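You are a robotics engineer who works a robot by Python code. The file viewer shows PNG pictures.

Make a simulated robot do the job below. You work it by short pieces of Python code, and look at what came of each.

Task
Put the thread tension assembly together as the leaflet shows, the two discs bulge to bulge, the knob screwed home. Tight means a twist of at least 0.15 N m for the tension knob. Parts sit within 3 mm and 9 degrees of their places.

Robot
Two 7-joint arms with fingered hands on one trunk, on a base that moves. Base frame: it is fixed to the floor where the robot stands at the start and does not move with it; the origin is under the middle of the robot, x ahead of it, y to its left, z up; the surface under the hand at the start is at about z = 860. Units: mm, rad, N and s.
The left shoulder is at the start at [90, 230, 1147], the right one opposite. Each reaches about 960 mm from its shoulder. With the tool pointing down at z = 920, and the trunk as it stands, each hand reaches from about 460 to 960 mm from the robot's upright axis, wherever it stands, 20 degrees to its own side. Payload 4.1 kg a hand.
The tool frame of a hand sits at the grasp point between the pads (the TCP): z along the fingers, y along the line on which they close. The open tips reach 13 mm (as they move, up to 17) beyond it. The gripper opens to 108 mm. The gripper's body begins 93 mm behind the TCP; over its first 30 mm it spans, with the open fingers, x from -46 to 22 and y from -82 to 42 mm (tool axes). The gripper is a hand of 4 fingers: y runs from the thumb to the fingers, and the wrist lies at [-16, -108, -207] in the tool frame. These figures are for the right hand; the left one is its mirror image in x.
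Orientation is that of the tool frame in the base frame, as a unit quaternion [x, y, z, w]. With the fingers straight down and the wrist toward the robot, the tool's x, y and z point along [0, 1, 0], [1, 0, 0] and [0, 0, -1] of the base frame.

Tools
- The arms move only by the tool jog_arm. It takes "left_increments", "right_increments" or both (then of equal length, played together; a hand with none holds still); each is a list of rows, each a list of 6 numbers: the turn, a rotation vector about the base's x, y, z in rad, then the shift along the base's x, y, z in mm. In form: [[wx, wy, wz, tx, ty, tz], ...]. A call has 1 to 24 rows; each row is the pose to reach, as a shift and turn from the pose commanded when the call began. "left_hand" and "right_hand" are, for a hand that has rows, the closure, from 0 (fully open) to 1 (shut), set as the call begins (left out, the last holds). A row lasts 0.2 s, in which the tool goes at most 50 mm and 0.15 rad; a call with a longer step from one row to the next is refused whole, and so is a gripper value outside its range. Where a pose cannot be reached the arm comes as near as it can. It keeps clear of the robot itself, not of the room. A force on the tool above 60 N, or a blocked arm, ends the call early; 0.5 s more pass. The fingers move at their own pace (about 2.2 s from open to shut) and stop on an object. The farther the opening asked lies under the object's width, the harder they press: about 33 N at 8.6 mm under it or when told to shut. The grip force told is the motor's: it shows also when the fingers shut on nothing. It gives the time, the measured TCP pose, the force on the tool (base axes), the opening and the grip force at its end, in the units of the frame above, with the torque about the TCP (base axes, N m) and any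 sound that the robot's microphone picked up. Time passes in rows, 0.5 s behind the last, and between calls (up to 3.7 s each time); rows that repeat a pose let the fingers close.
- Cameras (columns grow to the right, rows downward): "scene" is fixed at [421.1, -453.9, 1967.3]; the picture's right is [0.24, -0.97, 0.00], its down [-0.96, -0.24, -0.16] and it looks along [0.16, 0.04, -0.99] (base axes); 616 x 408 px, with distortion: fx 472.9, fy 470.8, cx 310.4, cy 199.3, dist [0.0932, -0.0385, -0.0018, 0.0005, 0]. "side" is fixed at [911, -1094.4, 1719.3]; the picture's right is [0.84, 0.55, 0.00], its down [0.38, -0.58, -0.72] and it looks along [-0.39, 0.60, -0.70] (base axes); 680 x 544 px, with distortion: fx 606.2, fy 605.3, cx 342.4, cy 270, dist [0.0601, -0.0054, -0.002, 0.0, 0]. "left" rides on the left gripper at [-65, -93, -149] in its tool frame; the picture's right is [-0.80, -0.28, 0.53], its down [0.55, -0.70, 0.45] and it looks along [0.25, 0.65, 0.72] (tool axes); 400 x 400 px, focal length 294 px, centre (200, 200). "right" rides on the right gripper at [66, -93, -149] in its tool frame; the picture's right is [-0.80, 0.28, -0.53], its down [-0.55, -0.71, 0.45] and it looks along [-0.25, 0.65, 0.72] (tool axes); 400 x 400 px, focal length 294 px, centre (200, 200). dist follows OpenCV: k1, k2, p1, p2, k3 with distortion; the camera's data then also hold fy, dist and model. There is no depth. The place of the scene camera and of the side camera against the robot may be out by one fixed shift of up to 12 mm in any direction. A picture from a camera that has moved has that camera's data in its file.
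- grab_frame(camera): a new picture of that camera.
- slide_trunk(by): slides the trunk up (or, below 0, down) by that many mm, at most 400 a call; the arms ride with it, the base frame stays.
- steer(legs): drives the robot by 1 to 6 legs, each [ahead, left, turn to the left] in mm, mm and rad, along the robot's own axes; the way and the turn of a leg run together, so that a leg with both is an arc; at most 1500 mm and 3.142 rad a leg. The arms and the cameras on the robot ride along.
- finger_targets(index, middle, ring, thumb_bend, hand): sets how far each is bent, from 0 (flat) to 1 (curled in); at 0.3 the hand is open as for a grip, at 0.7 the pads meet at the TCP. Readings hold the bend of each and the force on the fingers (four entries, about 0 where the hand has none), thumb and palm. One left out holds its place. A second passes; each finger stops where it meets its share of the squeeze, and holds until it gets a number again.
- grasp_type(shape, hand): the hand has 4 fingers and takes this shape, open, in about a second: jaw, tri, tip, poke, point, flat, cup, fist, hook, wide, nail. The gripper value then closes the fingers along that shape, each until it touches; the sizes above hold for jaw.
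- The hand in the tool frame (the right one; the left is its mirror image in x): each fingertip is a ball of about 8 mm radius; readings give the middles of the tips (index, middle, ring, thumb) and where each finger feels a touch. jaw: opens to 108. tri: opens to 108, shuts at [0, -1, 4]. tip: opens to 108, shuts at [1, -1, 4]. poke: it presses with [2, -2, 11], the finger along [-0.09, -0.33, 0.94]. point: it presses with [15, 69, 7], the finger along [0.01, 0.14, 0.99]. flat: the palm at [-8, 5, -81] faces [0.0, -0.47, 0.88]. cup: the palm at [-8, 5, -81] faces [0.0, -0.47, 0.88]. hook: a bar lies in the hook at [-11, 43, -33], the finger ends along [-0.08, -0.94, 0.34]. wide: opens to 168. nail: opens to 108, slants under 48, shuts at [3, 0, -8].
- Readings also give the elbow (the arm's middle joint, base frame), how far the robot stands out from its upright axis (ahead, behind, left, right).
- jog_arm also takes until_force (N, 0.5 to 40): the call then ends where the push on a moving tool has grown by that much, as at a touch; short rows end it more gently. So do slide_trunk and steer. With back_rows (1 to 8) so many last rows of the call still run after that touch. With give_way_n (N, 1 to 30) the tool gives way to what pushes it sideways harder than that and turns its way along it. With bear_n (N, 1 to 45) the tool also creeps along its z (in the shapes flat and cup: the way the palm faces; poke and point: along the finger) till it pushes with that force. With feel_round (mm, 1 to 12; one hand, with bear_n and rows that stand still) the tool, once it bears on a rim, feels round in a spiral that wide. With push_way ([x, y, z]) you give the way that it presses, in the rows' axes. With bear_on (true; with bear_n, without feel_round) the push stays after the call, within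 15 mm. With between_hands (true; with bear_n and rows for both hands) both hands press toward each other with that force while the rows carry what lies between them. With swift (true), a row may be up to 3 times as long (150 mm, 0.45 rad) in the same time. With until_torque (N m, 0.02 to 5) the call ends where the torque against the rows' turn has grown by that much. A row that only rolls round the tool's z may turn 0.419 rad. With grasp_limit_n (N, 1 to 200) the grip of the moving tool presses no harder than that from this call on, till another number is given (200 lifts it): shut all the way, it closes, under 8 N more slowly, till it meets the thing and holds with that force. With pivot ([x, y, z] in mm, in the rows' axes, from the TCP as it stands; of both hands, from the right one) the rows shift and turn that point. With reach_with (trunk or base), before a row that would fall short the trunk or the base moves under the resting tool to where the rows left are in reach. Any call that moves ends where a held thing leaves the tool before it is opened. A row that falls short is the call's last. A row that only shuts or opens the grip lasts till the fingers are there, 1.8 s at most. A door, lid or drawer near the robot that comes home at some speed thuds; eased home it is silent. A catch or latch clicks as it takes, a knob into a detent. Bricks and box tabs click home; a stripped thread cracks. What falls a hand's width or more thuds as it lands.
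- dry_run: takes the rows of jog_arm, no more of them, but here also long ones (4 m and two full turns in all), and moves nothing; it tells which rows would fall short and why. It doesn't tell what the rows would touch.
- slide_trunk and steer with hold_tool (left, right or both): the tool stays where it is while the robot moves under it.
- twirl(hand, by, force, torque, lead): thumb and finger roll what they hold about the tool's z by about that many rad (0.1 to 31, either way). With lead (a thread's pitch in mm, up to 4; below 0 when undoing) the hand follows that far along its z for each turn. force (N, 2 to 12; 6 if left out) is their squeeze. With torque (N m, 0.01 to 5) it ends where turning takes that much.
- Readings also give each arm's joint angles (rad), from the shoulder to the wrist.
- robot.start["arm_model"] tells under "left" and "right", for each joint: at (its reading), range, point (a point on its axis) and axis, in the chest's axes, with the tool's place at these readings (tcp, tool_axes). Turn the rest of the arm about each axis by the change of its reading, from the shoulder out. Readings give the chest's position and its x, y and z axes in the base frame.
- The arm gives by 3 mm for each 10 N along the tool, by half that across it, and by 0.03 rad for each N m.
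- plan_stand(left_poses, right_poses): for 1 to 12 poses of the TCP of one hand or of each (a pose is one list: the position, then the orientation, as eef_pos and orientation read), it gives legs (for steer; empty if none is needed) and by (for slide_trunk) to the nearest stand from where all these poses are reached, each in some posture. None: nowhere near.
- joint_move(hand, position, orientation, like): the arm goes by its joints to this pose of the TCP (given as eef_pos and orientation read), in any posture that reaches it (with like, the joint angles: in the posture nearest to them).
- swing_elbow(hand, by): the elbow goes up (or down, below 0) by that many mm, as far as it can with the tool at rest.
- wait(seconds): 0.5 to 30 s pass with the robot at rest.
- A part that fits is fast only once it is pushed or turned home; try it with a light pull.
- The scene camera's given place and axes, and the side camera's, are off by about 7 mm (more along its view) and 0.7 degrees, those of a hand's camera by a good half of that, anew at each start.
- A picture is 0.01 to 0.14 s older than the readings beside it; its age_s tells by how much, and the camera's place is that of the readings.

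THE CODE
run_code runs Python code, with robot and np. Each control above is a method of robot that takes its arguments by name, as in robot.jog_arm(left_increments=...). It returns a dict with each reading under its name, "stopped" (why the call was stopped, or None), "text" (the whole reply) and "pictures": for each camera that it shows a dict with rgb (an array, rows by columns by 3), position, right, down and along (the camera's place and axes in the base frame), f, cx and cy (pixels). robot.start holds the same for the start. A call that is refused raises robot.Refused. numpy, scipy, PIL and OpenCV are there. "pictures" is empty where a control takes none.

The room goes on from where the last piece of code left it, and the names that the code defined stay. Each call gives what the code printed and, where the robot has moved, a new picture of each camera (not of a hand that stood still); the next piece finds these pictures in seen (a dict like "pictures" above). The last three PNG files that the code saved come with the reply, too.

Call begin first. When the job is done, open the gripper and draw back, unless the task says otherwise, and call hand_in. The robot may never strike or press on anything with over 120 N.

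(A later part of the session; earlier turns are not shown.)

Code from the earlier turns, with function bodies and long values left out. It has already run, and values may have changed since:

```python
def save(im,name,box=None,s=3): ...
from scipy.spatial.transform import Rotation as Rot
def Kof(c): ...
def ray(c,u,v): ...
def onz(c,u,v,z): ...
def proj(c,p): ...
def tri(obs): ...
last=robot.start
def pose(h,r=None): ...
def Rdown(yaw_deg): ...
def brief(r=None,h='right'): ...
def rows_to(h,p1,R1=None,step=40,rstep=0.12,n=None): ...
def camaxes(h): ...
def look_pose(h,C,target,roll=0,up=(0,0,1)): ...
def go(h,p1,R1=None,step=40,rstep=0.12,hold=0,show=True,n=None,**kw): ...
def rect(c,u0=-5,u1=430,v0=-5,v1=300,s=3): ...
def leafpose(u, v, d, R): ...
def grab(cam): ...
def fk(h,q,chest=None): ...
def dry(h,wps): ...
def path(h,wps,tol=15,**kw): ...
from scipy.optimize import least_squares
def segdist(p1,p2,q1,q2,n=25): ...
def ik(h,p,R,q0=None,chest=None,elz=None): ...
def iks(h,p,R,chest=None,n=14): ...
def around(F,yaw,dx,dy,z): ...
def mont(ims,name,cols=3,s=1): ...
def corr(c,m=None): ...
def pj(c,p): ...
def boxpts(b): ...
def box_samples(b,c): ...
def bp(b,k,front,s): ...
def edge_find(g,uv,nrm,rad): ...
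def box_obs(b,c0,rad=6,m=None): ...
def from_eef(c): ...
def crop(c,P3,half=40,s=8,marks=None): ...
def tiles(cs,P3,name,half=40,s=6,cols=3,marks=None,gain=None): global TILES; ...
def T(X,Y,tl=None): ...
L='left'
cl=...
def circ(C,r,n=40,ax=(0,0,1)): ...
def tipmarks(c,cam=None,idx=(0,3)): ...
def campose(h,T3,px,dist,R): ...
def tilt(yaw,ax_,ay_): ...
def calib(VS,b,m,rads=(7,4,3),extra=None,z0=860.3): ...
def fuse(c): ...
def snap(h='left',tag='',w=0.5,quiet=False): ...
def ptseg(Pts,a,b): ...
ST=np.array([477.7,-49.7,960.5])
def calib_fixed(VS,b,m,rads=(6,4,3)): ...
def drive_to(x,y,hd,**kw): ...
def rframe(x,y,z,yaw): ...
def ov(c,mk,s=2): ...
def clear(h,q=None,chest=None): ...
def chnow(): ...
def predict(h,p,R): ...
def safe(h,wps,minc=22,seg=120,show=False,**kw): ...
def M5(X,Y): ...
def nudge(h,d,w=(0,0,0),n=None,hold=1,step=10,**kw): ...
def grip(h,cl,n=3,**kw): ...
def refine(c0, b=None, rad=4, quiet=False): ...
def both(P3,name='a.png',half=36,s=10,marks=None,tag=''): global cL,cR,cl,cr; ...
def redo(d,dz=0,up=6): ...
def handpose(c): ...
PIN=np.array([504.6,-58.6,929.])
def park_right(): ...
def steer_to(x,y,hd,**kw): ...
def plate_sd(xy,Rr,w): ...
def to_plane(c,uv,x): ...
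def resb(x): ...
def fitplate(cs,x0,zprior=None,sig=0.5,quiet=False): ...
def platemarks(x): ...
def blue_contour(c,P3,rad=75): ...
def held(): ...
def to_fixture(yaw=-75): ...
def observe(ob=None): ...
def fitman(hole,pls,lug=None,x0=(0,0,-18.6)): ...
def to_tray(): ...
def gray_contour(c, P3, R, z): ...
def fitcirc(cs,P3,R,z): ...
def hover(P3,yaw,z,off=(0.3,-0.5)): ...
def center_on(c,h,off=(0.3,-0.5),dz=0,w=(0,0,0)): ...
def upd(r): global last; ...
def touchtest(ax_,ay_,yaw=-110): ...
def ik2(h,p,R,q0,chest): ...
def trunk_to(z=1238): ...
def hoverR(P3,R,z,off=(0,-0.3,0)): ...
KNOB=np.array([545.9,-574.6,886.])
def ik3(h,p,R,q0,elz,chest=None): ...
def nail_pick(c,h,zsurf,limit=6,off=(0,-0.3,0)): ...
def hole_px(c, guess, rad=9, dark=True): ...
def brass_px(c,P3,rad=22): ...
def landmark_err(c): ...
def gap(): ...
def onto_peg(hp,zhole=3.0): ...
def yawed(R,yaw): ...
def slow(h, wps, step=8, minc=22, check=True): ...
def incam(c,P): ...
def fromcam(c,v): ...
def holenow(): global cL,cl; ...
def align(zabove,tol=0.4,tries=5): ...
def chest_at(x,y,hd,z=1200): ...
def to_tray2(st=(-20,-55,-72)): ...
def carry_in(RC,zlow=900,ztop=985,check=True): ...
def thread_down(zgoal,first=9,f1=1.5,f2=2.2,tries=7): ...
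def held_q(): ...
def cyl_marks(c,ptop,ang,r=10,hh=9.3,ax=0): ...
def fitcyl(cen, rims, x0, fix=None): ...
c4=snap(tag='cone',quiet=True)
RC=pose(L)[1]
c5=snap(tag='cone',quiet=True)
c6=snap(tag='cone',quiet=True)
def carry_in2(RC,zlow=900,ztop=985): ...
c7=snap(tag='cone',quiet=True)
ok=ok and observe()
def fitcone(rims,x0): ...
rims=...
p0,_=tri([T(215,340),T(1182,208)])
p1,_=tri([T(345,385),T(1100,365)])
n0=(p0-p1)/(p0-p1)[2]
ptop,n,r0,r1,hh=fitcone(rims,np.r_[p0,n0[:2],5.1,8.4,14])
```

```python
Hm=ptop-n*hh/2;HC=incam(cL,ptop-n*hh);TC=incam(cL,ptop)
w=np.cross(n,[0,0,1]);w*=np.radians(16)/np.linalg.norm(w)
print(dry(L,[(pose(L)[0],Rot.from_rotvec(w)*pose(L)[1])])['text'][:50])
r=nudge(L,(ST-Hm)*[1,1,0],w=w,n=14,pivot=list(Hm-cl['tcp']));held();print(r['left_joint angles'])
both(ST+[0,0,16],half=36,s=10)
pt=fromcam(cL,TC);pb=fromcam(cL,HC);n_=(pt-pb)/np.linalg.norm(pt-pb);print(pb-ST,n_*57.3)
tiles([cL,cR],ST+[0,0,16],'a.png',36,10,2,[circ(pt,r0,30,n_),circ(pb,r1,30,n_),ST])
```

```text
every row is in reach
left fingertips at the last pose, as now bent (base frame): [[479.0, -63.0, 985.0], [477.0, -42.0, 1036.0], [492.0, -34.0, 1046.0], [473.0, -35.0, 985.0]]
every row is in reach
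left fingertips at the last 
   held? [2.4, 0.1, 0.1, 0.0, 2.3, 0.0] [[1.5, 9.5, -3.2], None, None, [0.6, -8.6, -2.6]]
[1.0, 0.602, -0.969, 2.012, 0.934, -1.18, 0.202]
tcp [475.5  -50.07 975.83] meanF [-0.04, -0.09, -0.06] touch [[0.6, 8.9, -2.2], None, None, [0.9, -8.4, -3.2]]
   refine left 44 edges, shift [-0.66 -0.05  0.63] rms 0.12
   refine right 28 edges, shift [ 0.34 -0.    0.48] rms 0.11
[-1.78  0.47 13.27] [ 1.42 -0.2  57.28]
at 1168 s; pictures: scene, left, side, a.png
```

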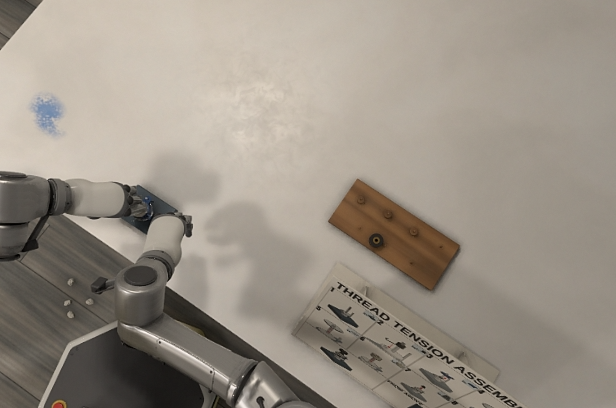

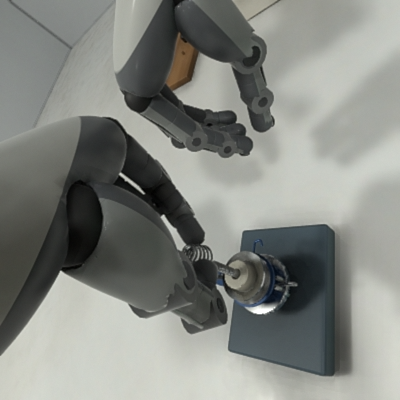

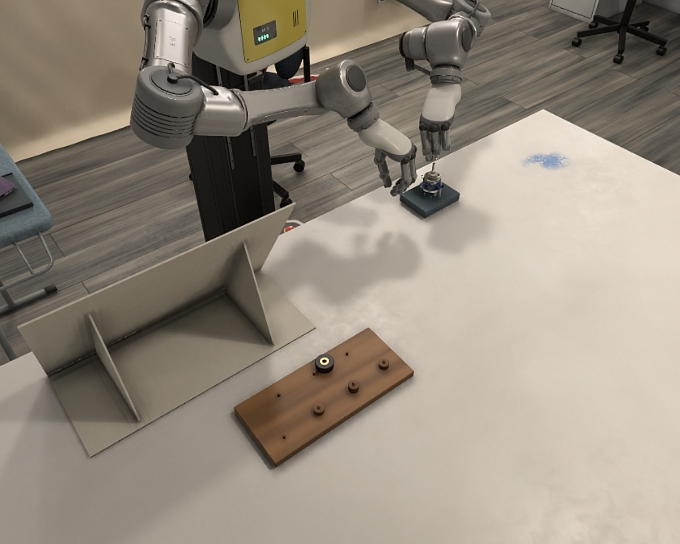

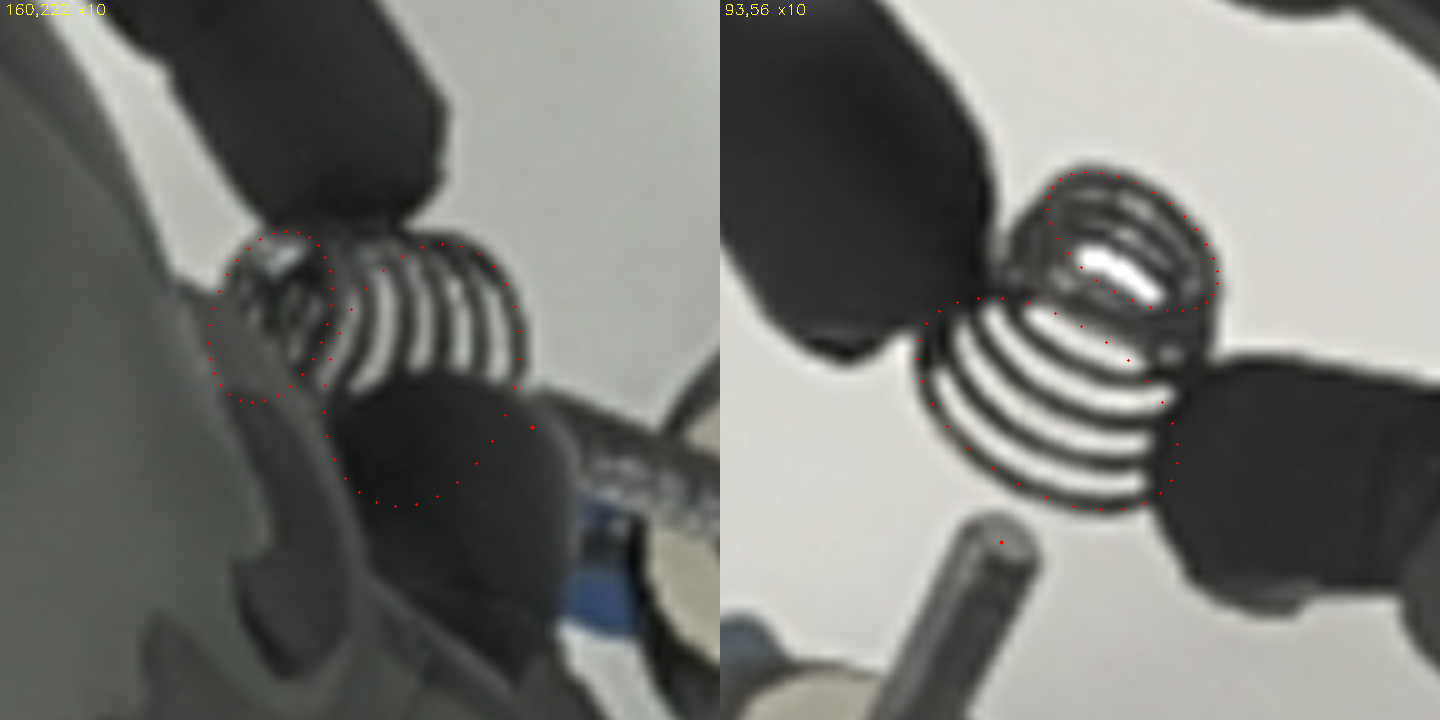

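```python
HC=incam(cL,pb*0.4+pt*0.6-[0,0,0.6*hh])
h=align(3.0,tol=0.5,tries=4)
r=nudge(L,[0,0,-9],step=0.8,hold=0,until_force=1.5);print(bool(r['stopped']),r['left_force']);h=holenow()
both(ST+[0,0,2],half=36,s=10)
pt=fromcam(cL,TC);print(pt-ST)
tiles([cL,cR],ST+[0,0,2],'a.png',36,10,2,[circ(pt,r0,30),ST])
```

```text
hole-ST [-1.57  0.45 13.21] F [0.06, 0.18, -0.2] ff [2.4, 0.1, 0.0, 0.0, 2.3, 0.0]
   hole-ST [0.39 0.18 3.55] F [0.15, -0.08, 0.17] ff [2.4, 0.1, 0.0, 0.0, 2.3, 0.0]
False [0.0, 0.3, 1.3]
   hole-ST [ 0.4   0.06 -4.88] F [0.04, 0.2, 0.45] ff [2.4, 0.1, 0.1, 0.0, 2.3, 0.0]
tcp [477.07 -50.66 957.96] meanF [-0.07, 0.42, -0.2] touch [[1.0, 9.4, -2.8], None, None, [0.7, -9.0, -2.7]]
   refine left 39 edges, shift [-0.32  0.1   0.34] rms 0.13
   refine right 25 edges, shift [0.45 0.07 0.3 ] rms 0.45
[0.52 0.05 8.33]
at 1174 s; pictures: scene, left, side, a.png
```

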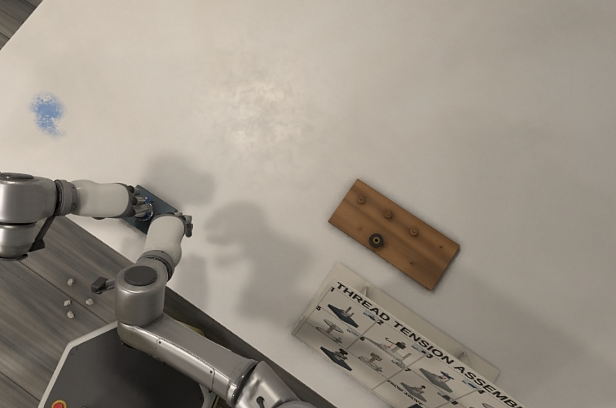

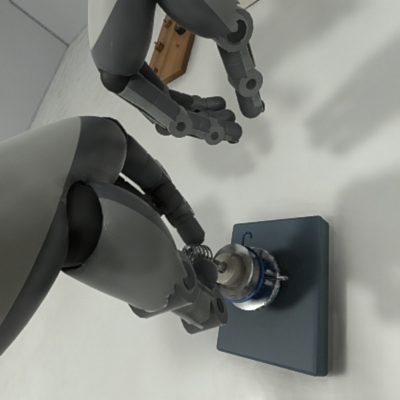

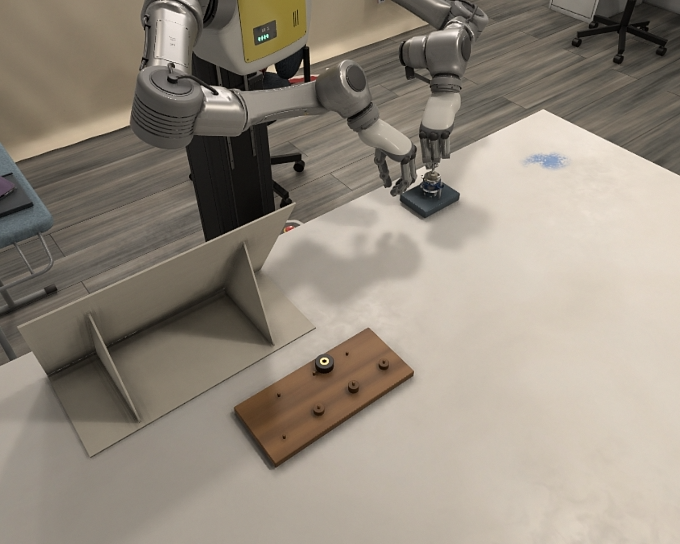

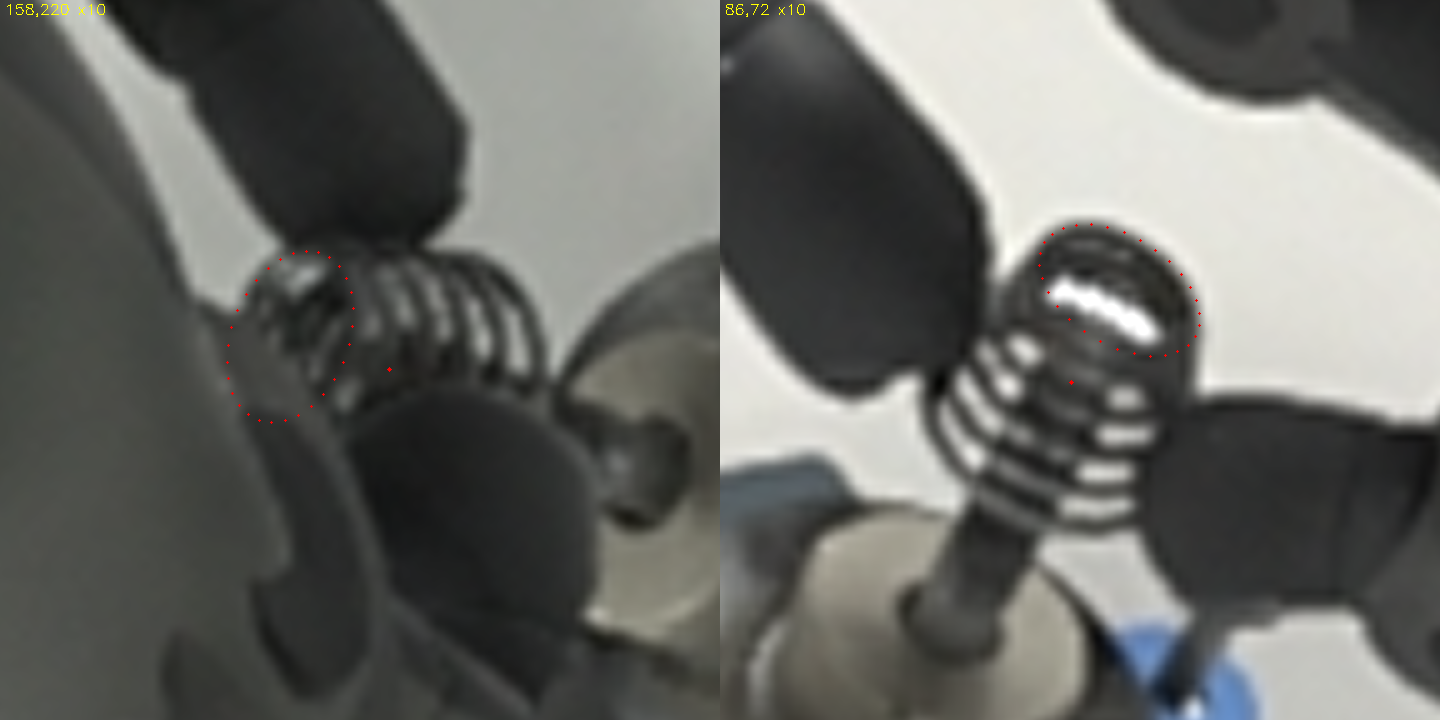

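```python
h=thread_down(937,first=6)
both(ST-[0,0,12],half=40,s=9,marks=[ST])
```

```text
False [-0.1, -0.2, 0.2] [476.6, -48.4, 952.0]
   hole-ST [  0.3    0.12 -11.35] F [0.13, 0.18, 0.03] ff [2.5, 0.0, 0.1, 0.0, 2.5, 0.0]
False [0.2, -0.8, 0.8] [477.1, -51.0, 945.3] [[0.6, 8.9, -3.4], None, None, [0.0, -7.8, -2.4]]
   hole-ST [  0.28   0.09 -17.8 ] F [0.02, -0.15, 0.1] ff [2.5, 0.0, 0.0, 0.0, 2.4, 0.0]
False [0.9, -1.0, 0.5] [476.4, -48.6, 939.5] [[-0.2, 9.2, -2.6], None, None, [-0.1, -8.9, -2.8]]
   hole-ST [ -0.57   0.82 -23.62] F [0.24, -0.25, 0.03] ff [2.5, 0.0, 0.0, 0.0, 2.2, 0.0]
tcp [476.29 -49.07 939.88] meanF [0.19, -0.24, -0.02] touch [[-0.4, 8.7, -3.6], None, None, [-0.6, -9.1, -2.8]]
   refine left 34 edges, shift [-0.44 -0.65 -0.28] rms 0.12
   refine right 21 edges, shift [0.41 0.04 0.35] rms 0.1
at 1182 s; pictures: scene, left, side, a.png
```

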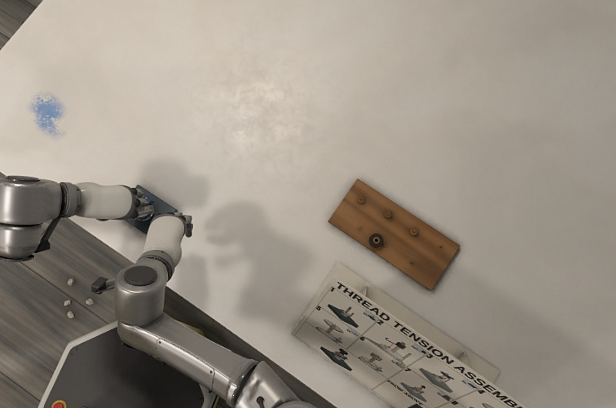

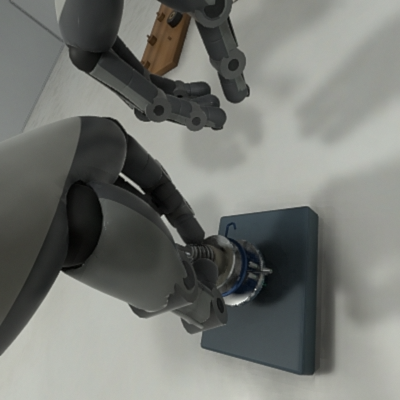

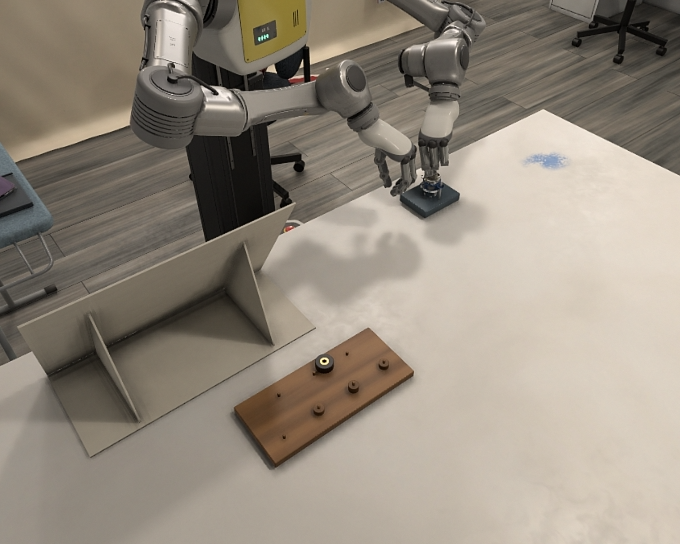

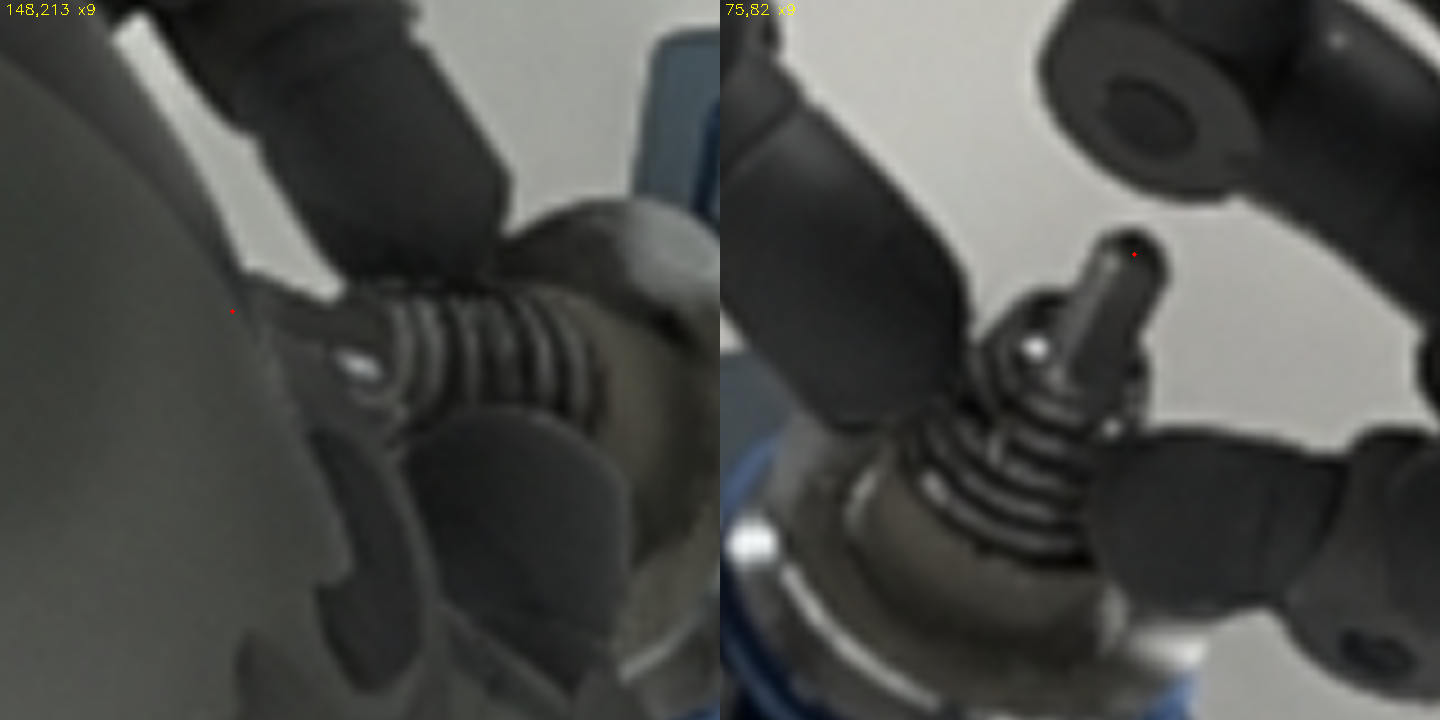

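```python
grip(L,0.72,n=5);print(last.get('left_touch'))
r=nudge(L,[0,0,42],step=5,hold=0,until_force=3);print(r['stopped'],r['left_eef_pos'])
both(ST-[0,0,20],half=45,s=8,marks=[circ(ST*[1,1,0]+[0,0,947.3],5.2,20),circ(ST*[1,1,0]+[0,0,934.1],8.3,30),ST])
```

```text
grip 0.72 open 28.8 gf 0.2 ff [0.0, 0.0, 0.0, 0.0, 0.0, 0.0] tips [-1.3, 23.4, -7.5] [-0.1, -23.9, -9.1] F [0.5, -0.1, -0.7]
None
None [476.0, -51.0, 980.7]
tcp [476.17 -51.15 980.41] meanF [-0.11, 0.01, -0.19] touch None
   refine left 46 edges, shift [ 0.05 -0.04 -0.27] rms 0.1
   refine right 29 edges, shift [ 0.29 -0.06  0.47] rms 0.11
at 1186 s; pictures: scene, left, side, a.png
```

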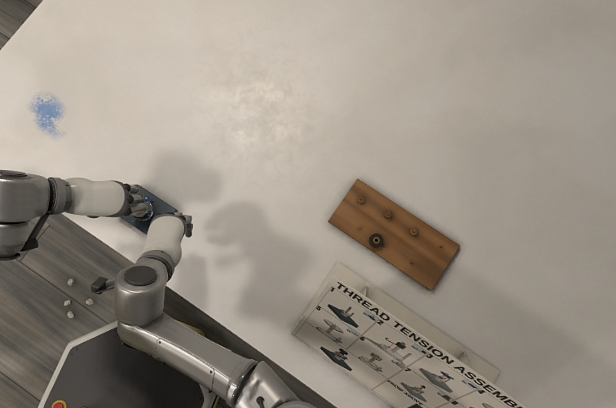

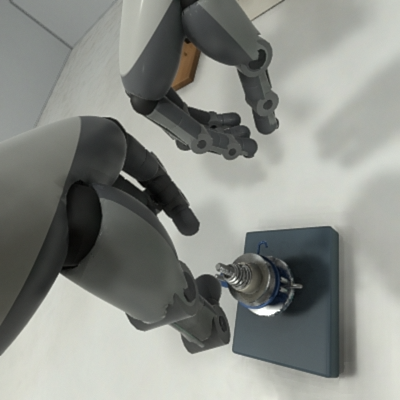

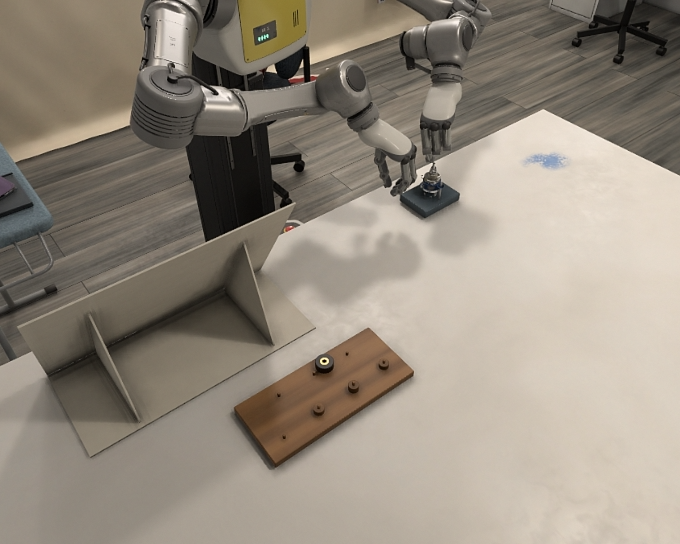

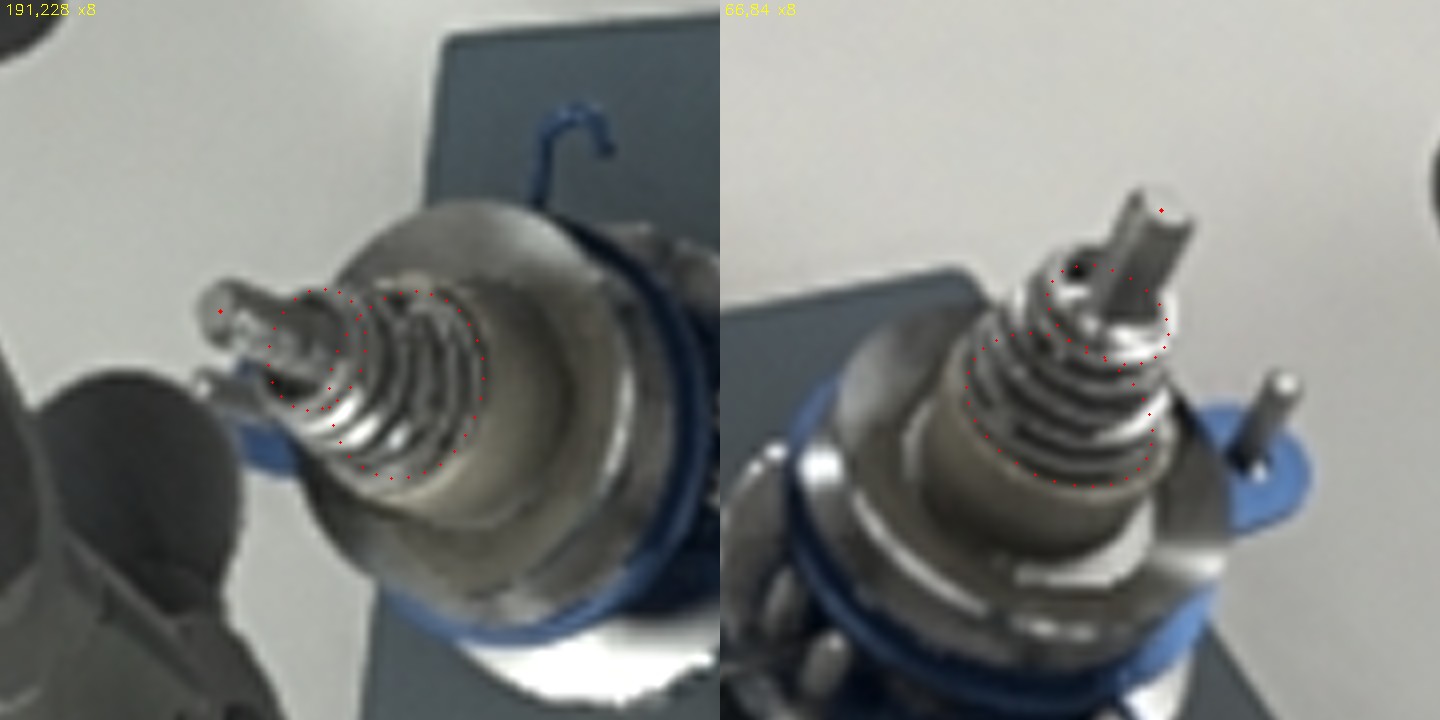

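```python
for st in [(-25,-55,-58),(-20,-55,-72)]:
    for yw in (-60,-70,-130,-140):
        ch=chest_at(*st,z=1228);q,e=ik2(L,np.array([545.9,-574.6,887.]),Rdown(yw),[0.86,0.92,-0.78,1.49,1.1,-0.97,0.4],ch)
        t,Rt,pts,_=fk(L,q,ch)
        print(st,yw,np.round(q,2),'err',round(e,1),'clear',clear(L,q,ch),'elbow',np.round(pts[3]))
ch=chest_at(-130,45,0,z=1230)
for yw in (30,10,-10,-30,-50,-75,-100,-120,-140):
    q,e=ik2(L,ST+[0,0,8],Rdown(yw),[1.12,0.46,-0.94,1.72,1.3,-1.17,0.04],ch)
    t,Rt,pts,_=fk(L,q,ch);print('F',yw,np.round(q,2),'err',round(e,1),'elbow',np.round(pts[3]),'wrist',np.round(pts[5]))
```

```text
(-25, -55, -58) -60 [ 0.81  0.71 -0.86  1.64  0.57 -1.24  0.93] err 0.0 clear [303.  10.   1.  31.  25.] elbow [ 534. -135. 1051.]
(-25, -55, -58) -70 [ 0.82  0.75 -0.87  1.64  0.68 -1.13  0.75] err 0.0 clear [313.  24.  14.  48.  28.] elbow [ 543. -128. 1061.]
(-25, -55, -58) -130 [ 0.94  0.71 -0.72  1.27  1.52 -1.21 -0.75] err 0.0 clear [272.  83.  68. 135. 127.] elbow [ 541. -169. 1093.]
(-25, -55, -58) -140 [ 0.98  0.65 -0.68  1.15  1.57 -1.33 -0.98] err 0.0 clear [248.  96.  85. 143. 144.] elbow [ 530. -191. 1096.]
(-20, -55, -72) -60 [ 0.53  1.   -0.67  1.86  0.56 -1.25  1.04] err 0.0 clear [304.  18.  10.  31.  25.] elbow [ 568. -139. 1061.]
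(-20, -55, -72) -70 [ 0.53  1.05 -0.68  1.85  0.67 -1.13  0.87] err 0.0 clear [313.  32.  23.  48.  28.] elbow [ 576. -130. 1074.]
(-20, -55, -72) -130 [ 0.66  1.05 -0.59  1.54  1.58 -1.11 -0.64] err 0.0 clear [290.  82.  67. 135. 127.] elbow [ 581. -161. 1103.]
(-20, -55, -72) -140 [ 0.69  1.   -0.54  1.45  1.65 -1.25 -0.86] err 0.0 clear [272.  97.  82. 143. 144.] elbow [ 573. -180. 1097.]
F 30 [ 1.27  0.2  -1.25  1.69  0.7  -2.    2.06] err 0.0 elbow [ 328.  245. 1127.] wrist [ 376.  -90. 1175.]
F 10 [ 1.01  0.13 -1.02  1.74  0.33 -1.94  1.48] err 0.0 elbow [ 288.  249. 1040.] wrist [ 368.  -52. 1175.]
F -10 [ 0.99  0.22 -1.    1.83  0.4  -1.74  1.2 ] err 0.0 elbow [ 289.  285. 1038.] wrist [ 374.  -15. 1175.]
F -30 [ 0.99  0.31 -0.99  1.87  0.56 -1.53  0.91] err 0.0 elbow [ 292.  318. 1047.] wrist [ 392.   18. 1175.]
F -50 [ 1.02  0.4  -0.98  1.86  0.79 -1.33  0.58] err 0.0 elbow [ 299.  345. 1068.] wrist [ 421.   44. 1175.]
F -75 [ 1.11  0.46 -0.99  1.77  1.17 -1.17  0.08] err 0.0 elbow [ 313.  358. 1104.] wrist [ 465.   59. 1175.]
F -100 [ 1.15  0.4  -0.92  1.59  1.51 -1.27 -0.5 ] err 0.0 elbow [ 322.  335. 1117.] wrist [ 512.   54. 1175.]
F -120 [ 1.19  0.31 -0.85  1.39  1.65 -1.48 -0.91] err 0.0 elbow [ 328.  297. 1122.] wrist [ 546.   36. 1175.]
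F -140 [ 1.26  0.21 -0.82  1.18  1.71 -1.7  -1.28] err 0.0 elbow [ 332.  251. 1136.] wrist [ 571.    7. 1175.]
at 1186 s; pictures: none, as the robot has not moved
```

```python
ok=to_tray2((-25,-55,-58))
upd(robot.grasp_type(shape='tip',hand='left'));grip(L,0.55,n=5,grasp_limit_n=10)
RK=Rdown(-140)
ok=ok and safe(L,[([600,-500,960],Rdown(-115)),hoverR(KNOB,RK,940)],step=25) and safe(L,[hoverR(KNOB,RK,912)],step=10)
c=snap(tag='knob');print(last['left_fingertips'],last['left_elbow'])
tiles([c],KNOB,'a.png',55,8,1,[circ(KNOB,17,50),KNOB,circ(KNOB*[1,1,0]+[0,0,873],17,50)])
```

```text
clear 460.0 q [1.129, 0.625, -0.812, 1.564, 1.492, -1.216, -0.162]
right parked True [1.766, 1.407, -1.26, 2.208, 1.555, -1.196, 0.915]
base [-81.2, 14.2, -0.794] None left tcp [568.6, -2.4, 1008.5] [-0.052, 2.046, -0.312, 2.178, 2.168, -0.358, -0.321]
   clear 212.0 q [0.871, 0.939, -0.684, 1.663, 1.211, -1.096, 0.26]
   clear 149.0 q [1.077, 0.668, -0.773, 1.292, 1.155, -1.077, 0.209]
right z [ 179.4 -544.3 1251.1] [573. 442. 426. 238. 409.]
base [-28.8, -55.1, -1.014] None left tcp [613.5, -455.0, 979.6] [0.646, 1.127, -0.581, 1.899, 1.084, -1.066, 0.525]
[426. 170. 160. 153. 144.] [553. 454. 446. 260. 415.] [-25.8, -63.3, 1233.2] [107.5, -661.2, 1250.4]
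   grip 0.55 open 48.6 gf 0.1 ff [0.0, 0.1, 0.0, 0.0, 0.0, 0.0] tips [-0.1, 31.9, 3.6] [2.7, -32.9, 3.1] F [0.0, 0.5, 0.9]
   clear 95.0 q [1.037, 0.733, -0.723, 1.229, 1.653, -1.333, -0.902]
   clear 89.0 q [1.014, 0.716, -0.73, 1.204, 1.637, -1.319, -0.942]
265 left knob tcp [ 547.62 -573.13  913.15] reading-fused [ 0.38 -0.27  0.15]
[[-0.1, 31.9, 3.6], [8.9, -3.3, -51.4], [26.9, -8.4, -59.3], [2.7, -32.9, 3.1]] [538.4, -182.6, 1119.7]
at 1217 s; pictures: scene, right, left, side, a.png
```

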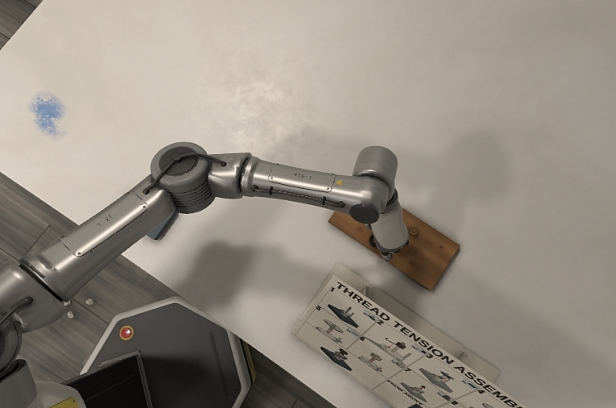

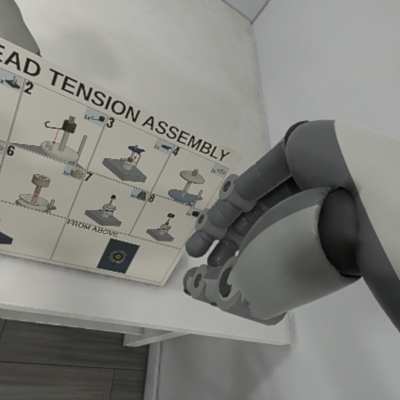

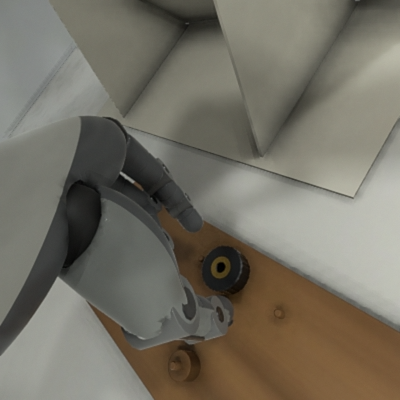

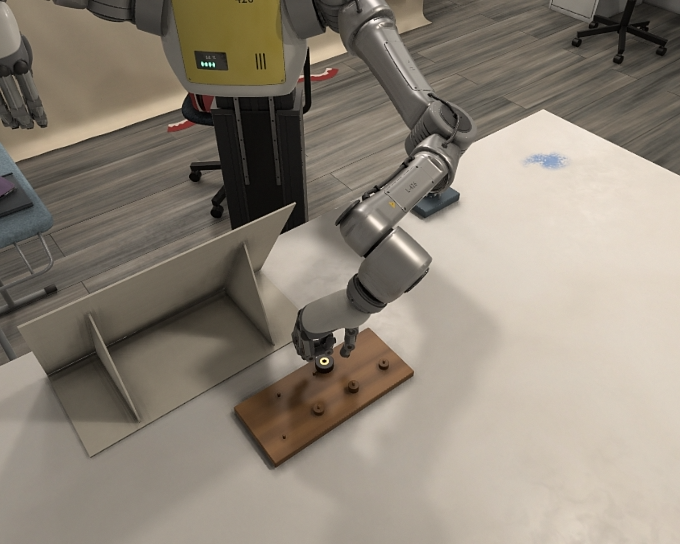

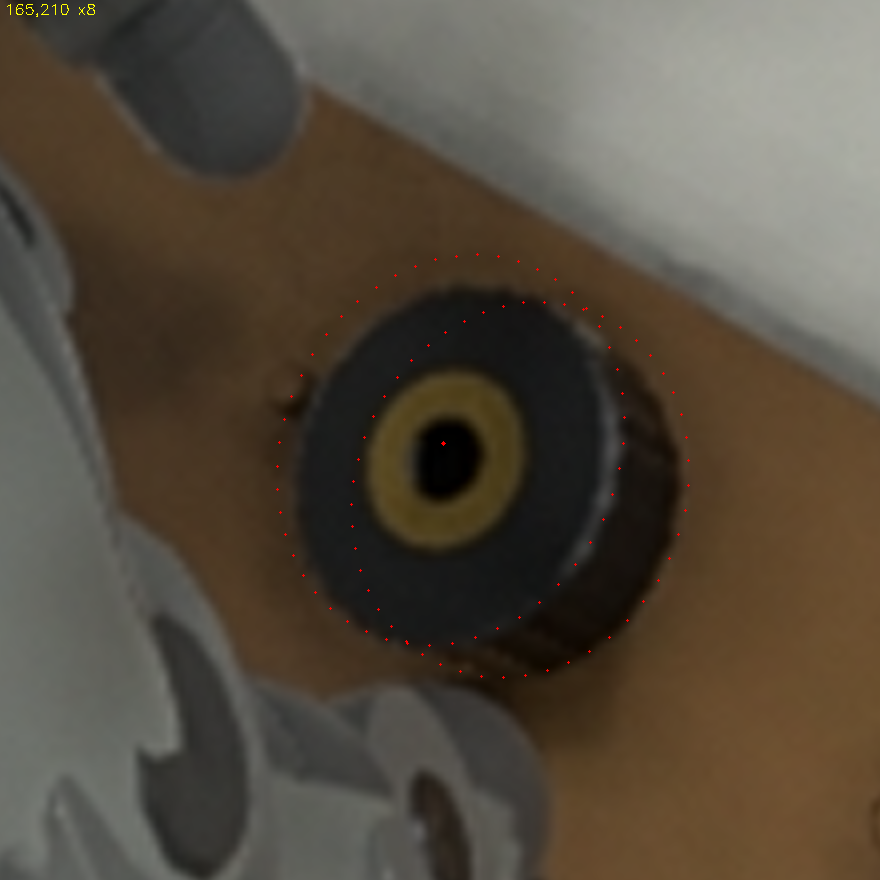

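```python
h=onz(corr(c),*brass_px(c,KNOB,19),886.);print(h,onz(*T(446,460),886))
off=(0.5,-0.5,0)
d=(h-c['R'].apply(off)-c['tcp'])*[1,1,0];print(d)
nudge(L,d+[0,0,897-c['tcp'][2]],step=4,until_force=2.5)
c=snap(tag='knob');h=onz(corr(c),*brass_px(c,h,19),886.);print('in tool',c['R'].inv().apply(h-c['tcp']))
d=(h-c['R'].apply(off)-c['tcp'])*[1,1,0]
nudge(L,d+[0,0,-13],step=1.2,hold=0,until_force=1.5);brief(h=L)
c0=snap(tag='knob');print(last['left_mean force'],last.get('left_touch'));h=onz(corr(c0),*brass_px(c0,h,19),886.);print('in tool',c0['R'].inv().apply(h-c0['tcp']))
tiles([c0],h,'a.png',55,8,1,[h])
```

```text
[ 547.28 -574.04  886.  ] [ 547.31 -573.87  886.  ]
[-1.04 -0.85 -0.  ]
266 left knob tcp [ 544.96 -573.68  897.03] reading-fused [-0.26 -0.02  0.47]
in tool [ 2.08 -0.67 11.04]
t=1221.3 stop=stopped in row 10 (left hand): the force on the tool changed by as much as was asked; the commanded pose now lies on the row's line, as far along as the tool got p=[ 545.5 -576.4  888.1] yaw=-140.2 z=[0.003, 0.001, -1.0] F=[0.4, -0.5, 0.5] T=[-0.03, 0.02, -0.02] open=48.6 gf=0.1 ff=[0.6, 0.0, 0.1, 0.1, 0.1, 0.1] elbow=[531.0, -187.9, 1109.0]
267 left knob tcp [ 546.3  -575.47  887.59] reading-fused [-0.7  -0.83  0.51]
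[-0.08, -0.4, 0.8] [[-3.1, 34.1, 13.7], None, None, None]
in tool [-0.1  -0.28  1.59]
at 1222 s; pictures: scene, left, side, a.png
```

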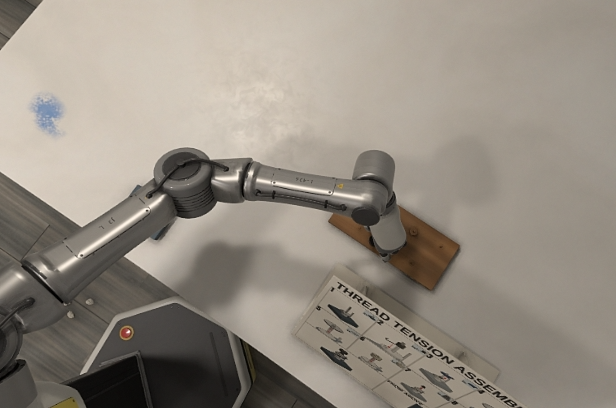

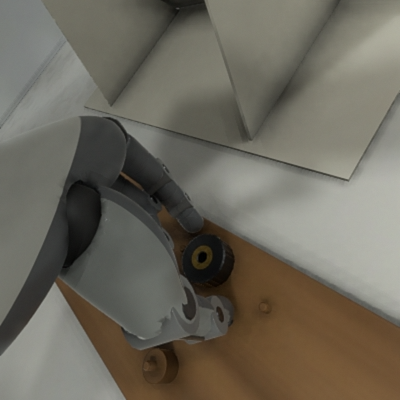

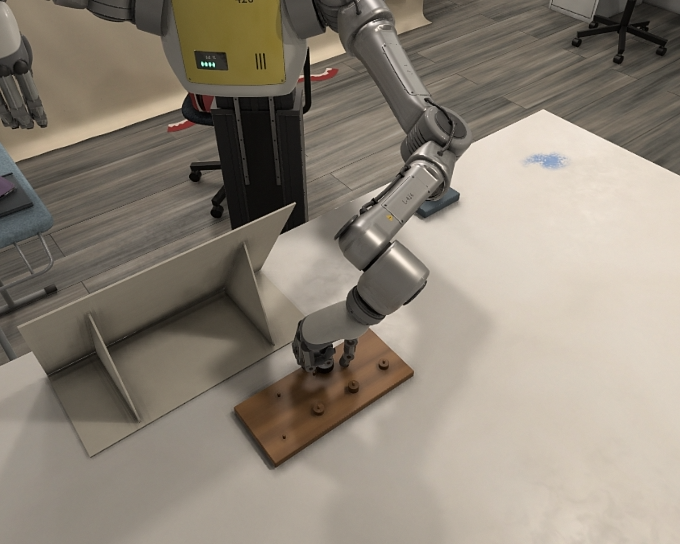

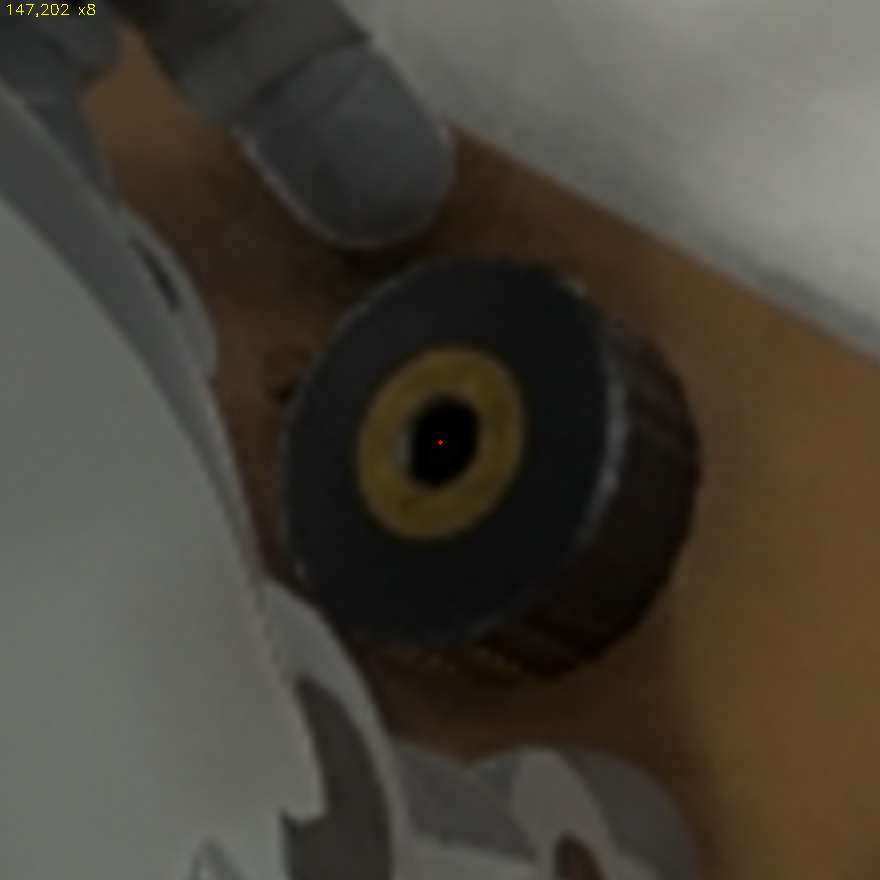

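```python
grip(L,1.0,n=8,grasp_limit_n=10);held()
c1=snap(tag='knob');h=onz(corr(c1),*brass_px(c1,h,19),886.);print('in tool',c1['R'].inv().apply(h-c1['tcp']),last['left_mean force'])
nudge(L,[0,0,12],step=3);c2=snap(tag='knob',w=1.5);held();print(last['left_fingertips'],last['left_mean force'])
mont([crop(c_,c_['tcp'],45,7) for c_ in (c1,c2)],'a.png',2)
```

```text
grip 1.0 open 25.7 gf 10.0 ff [11.1, 0.0, 0.1, 0.1, 9.3, 0.1] tips [-1.8, 18.9, 4.4] [1.7, -21.8, 2.7] F [0.6, -0.8, 2.2]
   held? [11.1, 0.0, 0.1, 0.1, 9.3, 0.1] [[-1.2, 15.2, 6.3], None, None, [0.6, -16.0, 2.8]]
268 left knob tcp [ 546.32 -575.6   887.86] reading-fused [-0.72 -0.8   0.54]
in tool [-0.42 -1.69  1.87] [0.02, -0.19, 1.83]
269 left knob tcp [ 547.23 -574.18  899.94] reading-fused [ 0.67 -0.72 -0.74]
   held? [9.0, 0.1, 0.0, 0.0, 9.1, 0.0] [[-1.2, 13.8, 4.4], None, None, [0.9, -15.9, 3.1]]
[[-1.8, 18.9, 4.4], [8.7, -2.4, -63.8], [26.9, -5.8, -71.2], [1.7, -21.8, 2.7]] [-0.08, 0.07, -0.33]
at 1228 s; pictures: scene, left, side, a.png
```

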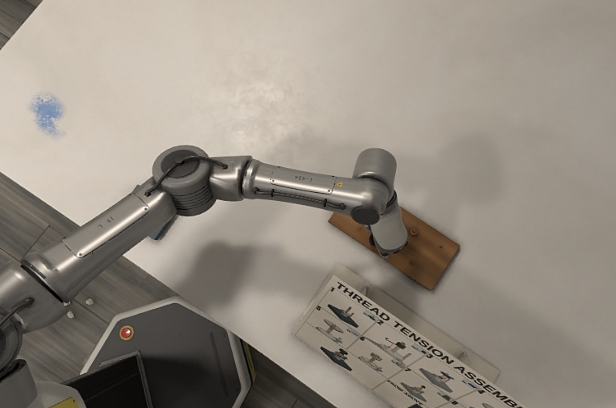

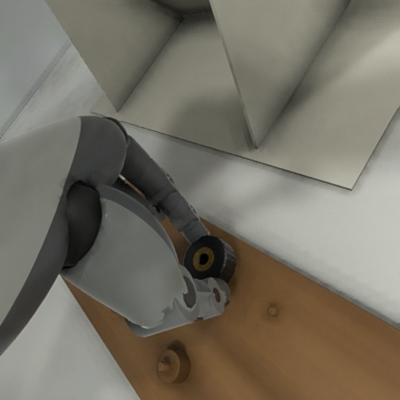

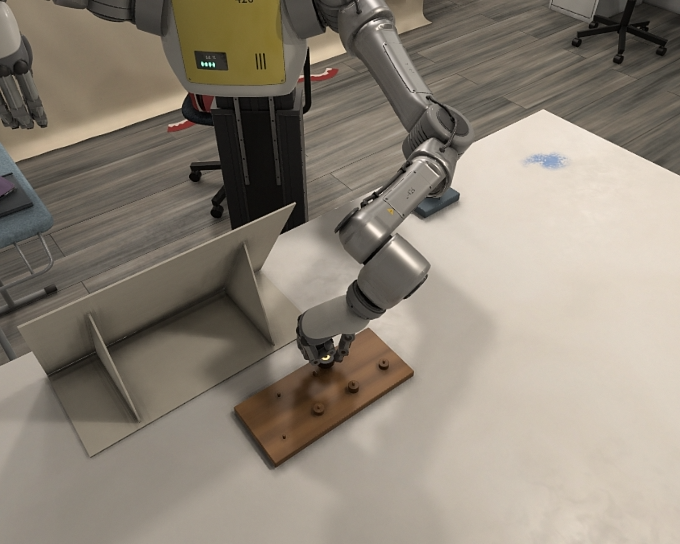

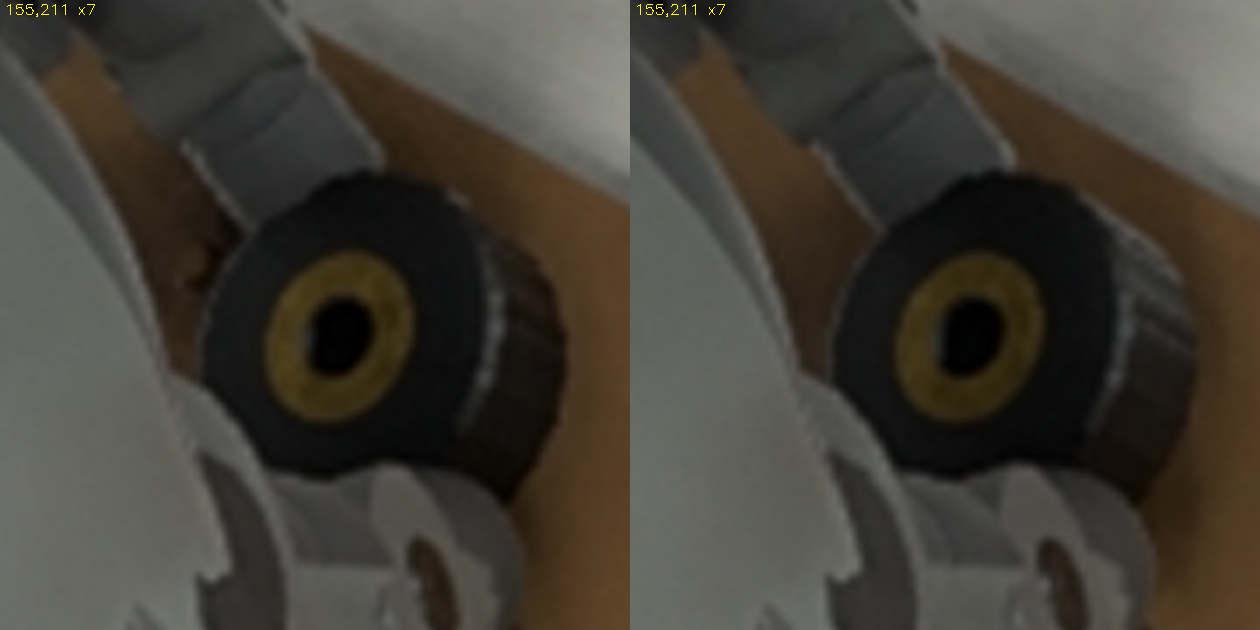

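```python
RC=pose(L)[1]
ok=slow(L,[([548,-574,918],None)],step=5) and slow(L,[([600,-480,915],yawed(RC,-105)),([615,-420,905],yawed(RC,-75))],step=8)
ok=ok and carry_in2(RC,zlow=905,ztop=1000)
c7=snap(tag='knob',quiet=True)
mont([crop(c_,c_['tcp'],45,6) for c_ in (c2,c7)],'b.png',2)
ok=ok and observe()
if ok:
    R=Rdown(-65)
    tgt=ST+[0,0,15+12]-R.apply([-0.4,-1.5,0])*[1,1,0]
    slow(L,[(tgt+[0,0,10],R),(tgt,R)],step=6)
    both(ST+[0,0,16],half=45,s=8,marks=[ST,PIN])
```

```text
at [ 546.  -573.6  918.9] q [1.014, 0.716, -0.719, 1.215, 1.63, -1.33, -0.932] ff [9.4, 0.0, 0.0, 0.1, 9.2, 0.1] clear 89.0
   at [ 614.4 -418.2  905.2] q [0.489, 1.08, -0.581, 1.939, 0.869, -1.072, 0.51] ff [9.1, 0.0, 0.1, 0.0, 9.0, 0.0] clear 165.0
base [-83.1, 5.8, -0.786] None left tcp [613.2, -417.0, 905.7] [0.927, 0.663, -0.784, 1.391, 0.946, -1.058, 0.22]
   held? [9.4, 0.1, 0.1, 0.0, 9.3, 0.0] [[-0.5, 13.9, 3.8], None, None, [1.6, -15.8, 2.6]]
   at [ 614.9 -120.   906.2] q [0.321, 1.274, -0.475, 2.007, 1.166, -0.904, 0.157] ff [9.3, 0.0, 0.1, 0.1, 9.3, 0.0] clear 377.0
base [-132.7, 44.9, 0.007] None left tcp [616.2, -117.0, 904.3] [1.312, 0.024, -0.901, 0.744, 1.333, -1.037, -0.518]
   held? [9.0, 0.1, 0.0, 0.0, 9.1, 0.0] [[-0.2, 14.1, 3.8], None, None, [1.7, -15.5, 3.2]]
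   at [ 584.1  -30.5 1000. ] q [1.222, 0.346, -0.829, 1.34, 1.299, -1.246, -0.246] ff [9.1, 0.1, 0.0, 0.0, 9.0, 0.0] clear 431.0
   held? [9.1, 0.1, 0.0, 0.0, 9.0, 0.0] [[0.0, 13.8, 3.8], None, None, [1.1, -16.1, 2.8]]
observer True 177.0 [1.162, 1.237, -1.506, 2.347, 0.581, -1.119, 1.496]
   at [478.4 -48.7 988.8] q [1.077, 0.407, -0.913, 1.817, 1.014, -1.293, 0.272] ff [9.1, 0.0, 0.0, 0.1, 9.0, 0.1] clear 381.0
tcp [478.23 -49.16 988.34] meanF [-0.05, 0.33, -0.41] touch [[0.1, 13.8, 4.6], None, None, [0.7, -15.8, 2.5]]
   refine left 42 edges, shift [ 0.22 -0.64  0.29] rms 0.11
   refine right 33 edges, shift [-0.07  0.37  0.  ] rms 0.07
at 1285 s; pictures: scene, right, left, side, b.png, a.png
```

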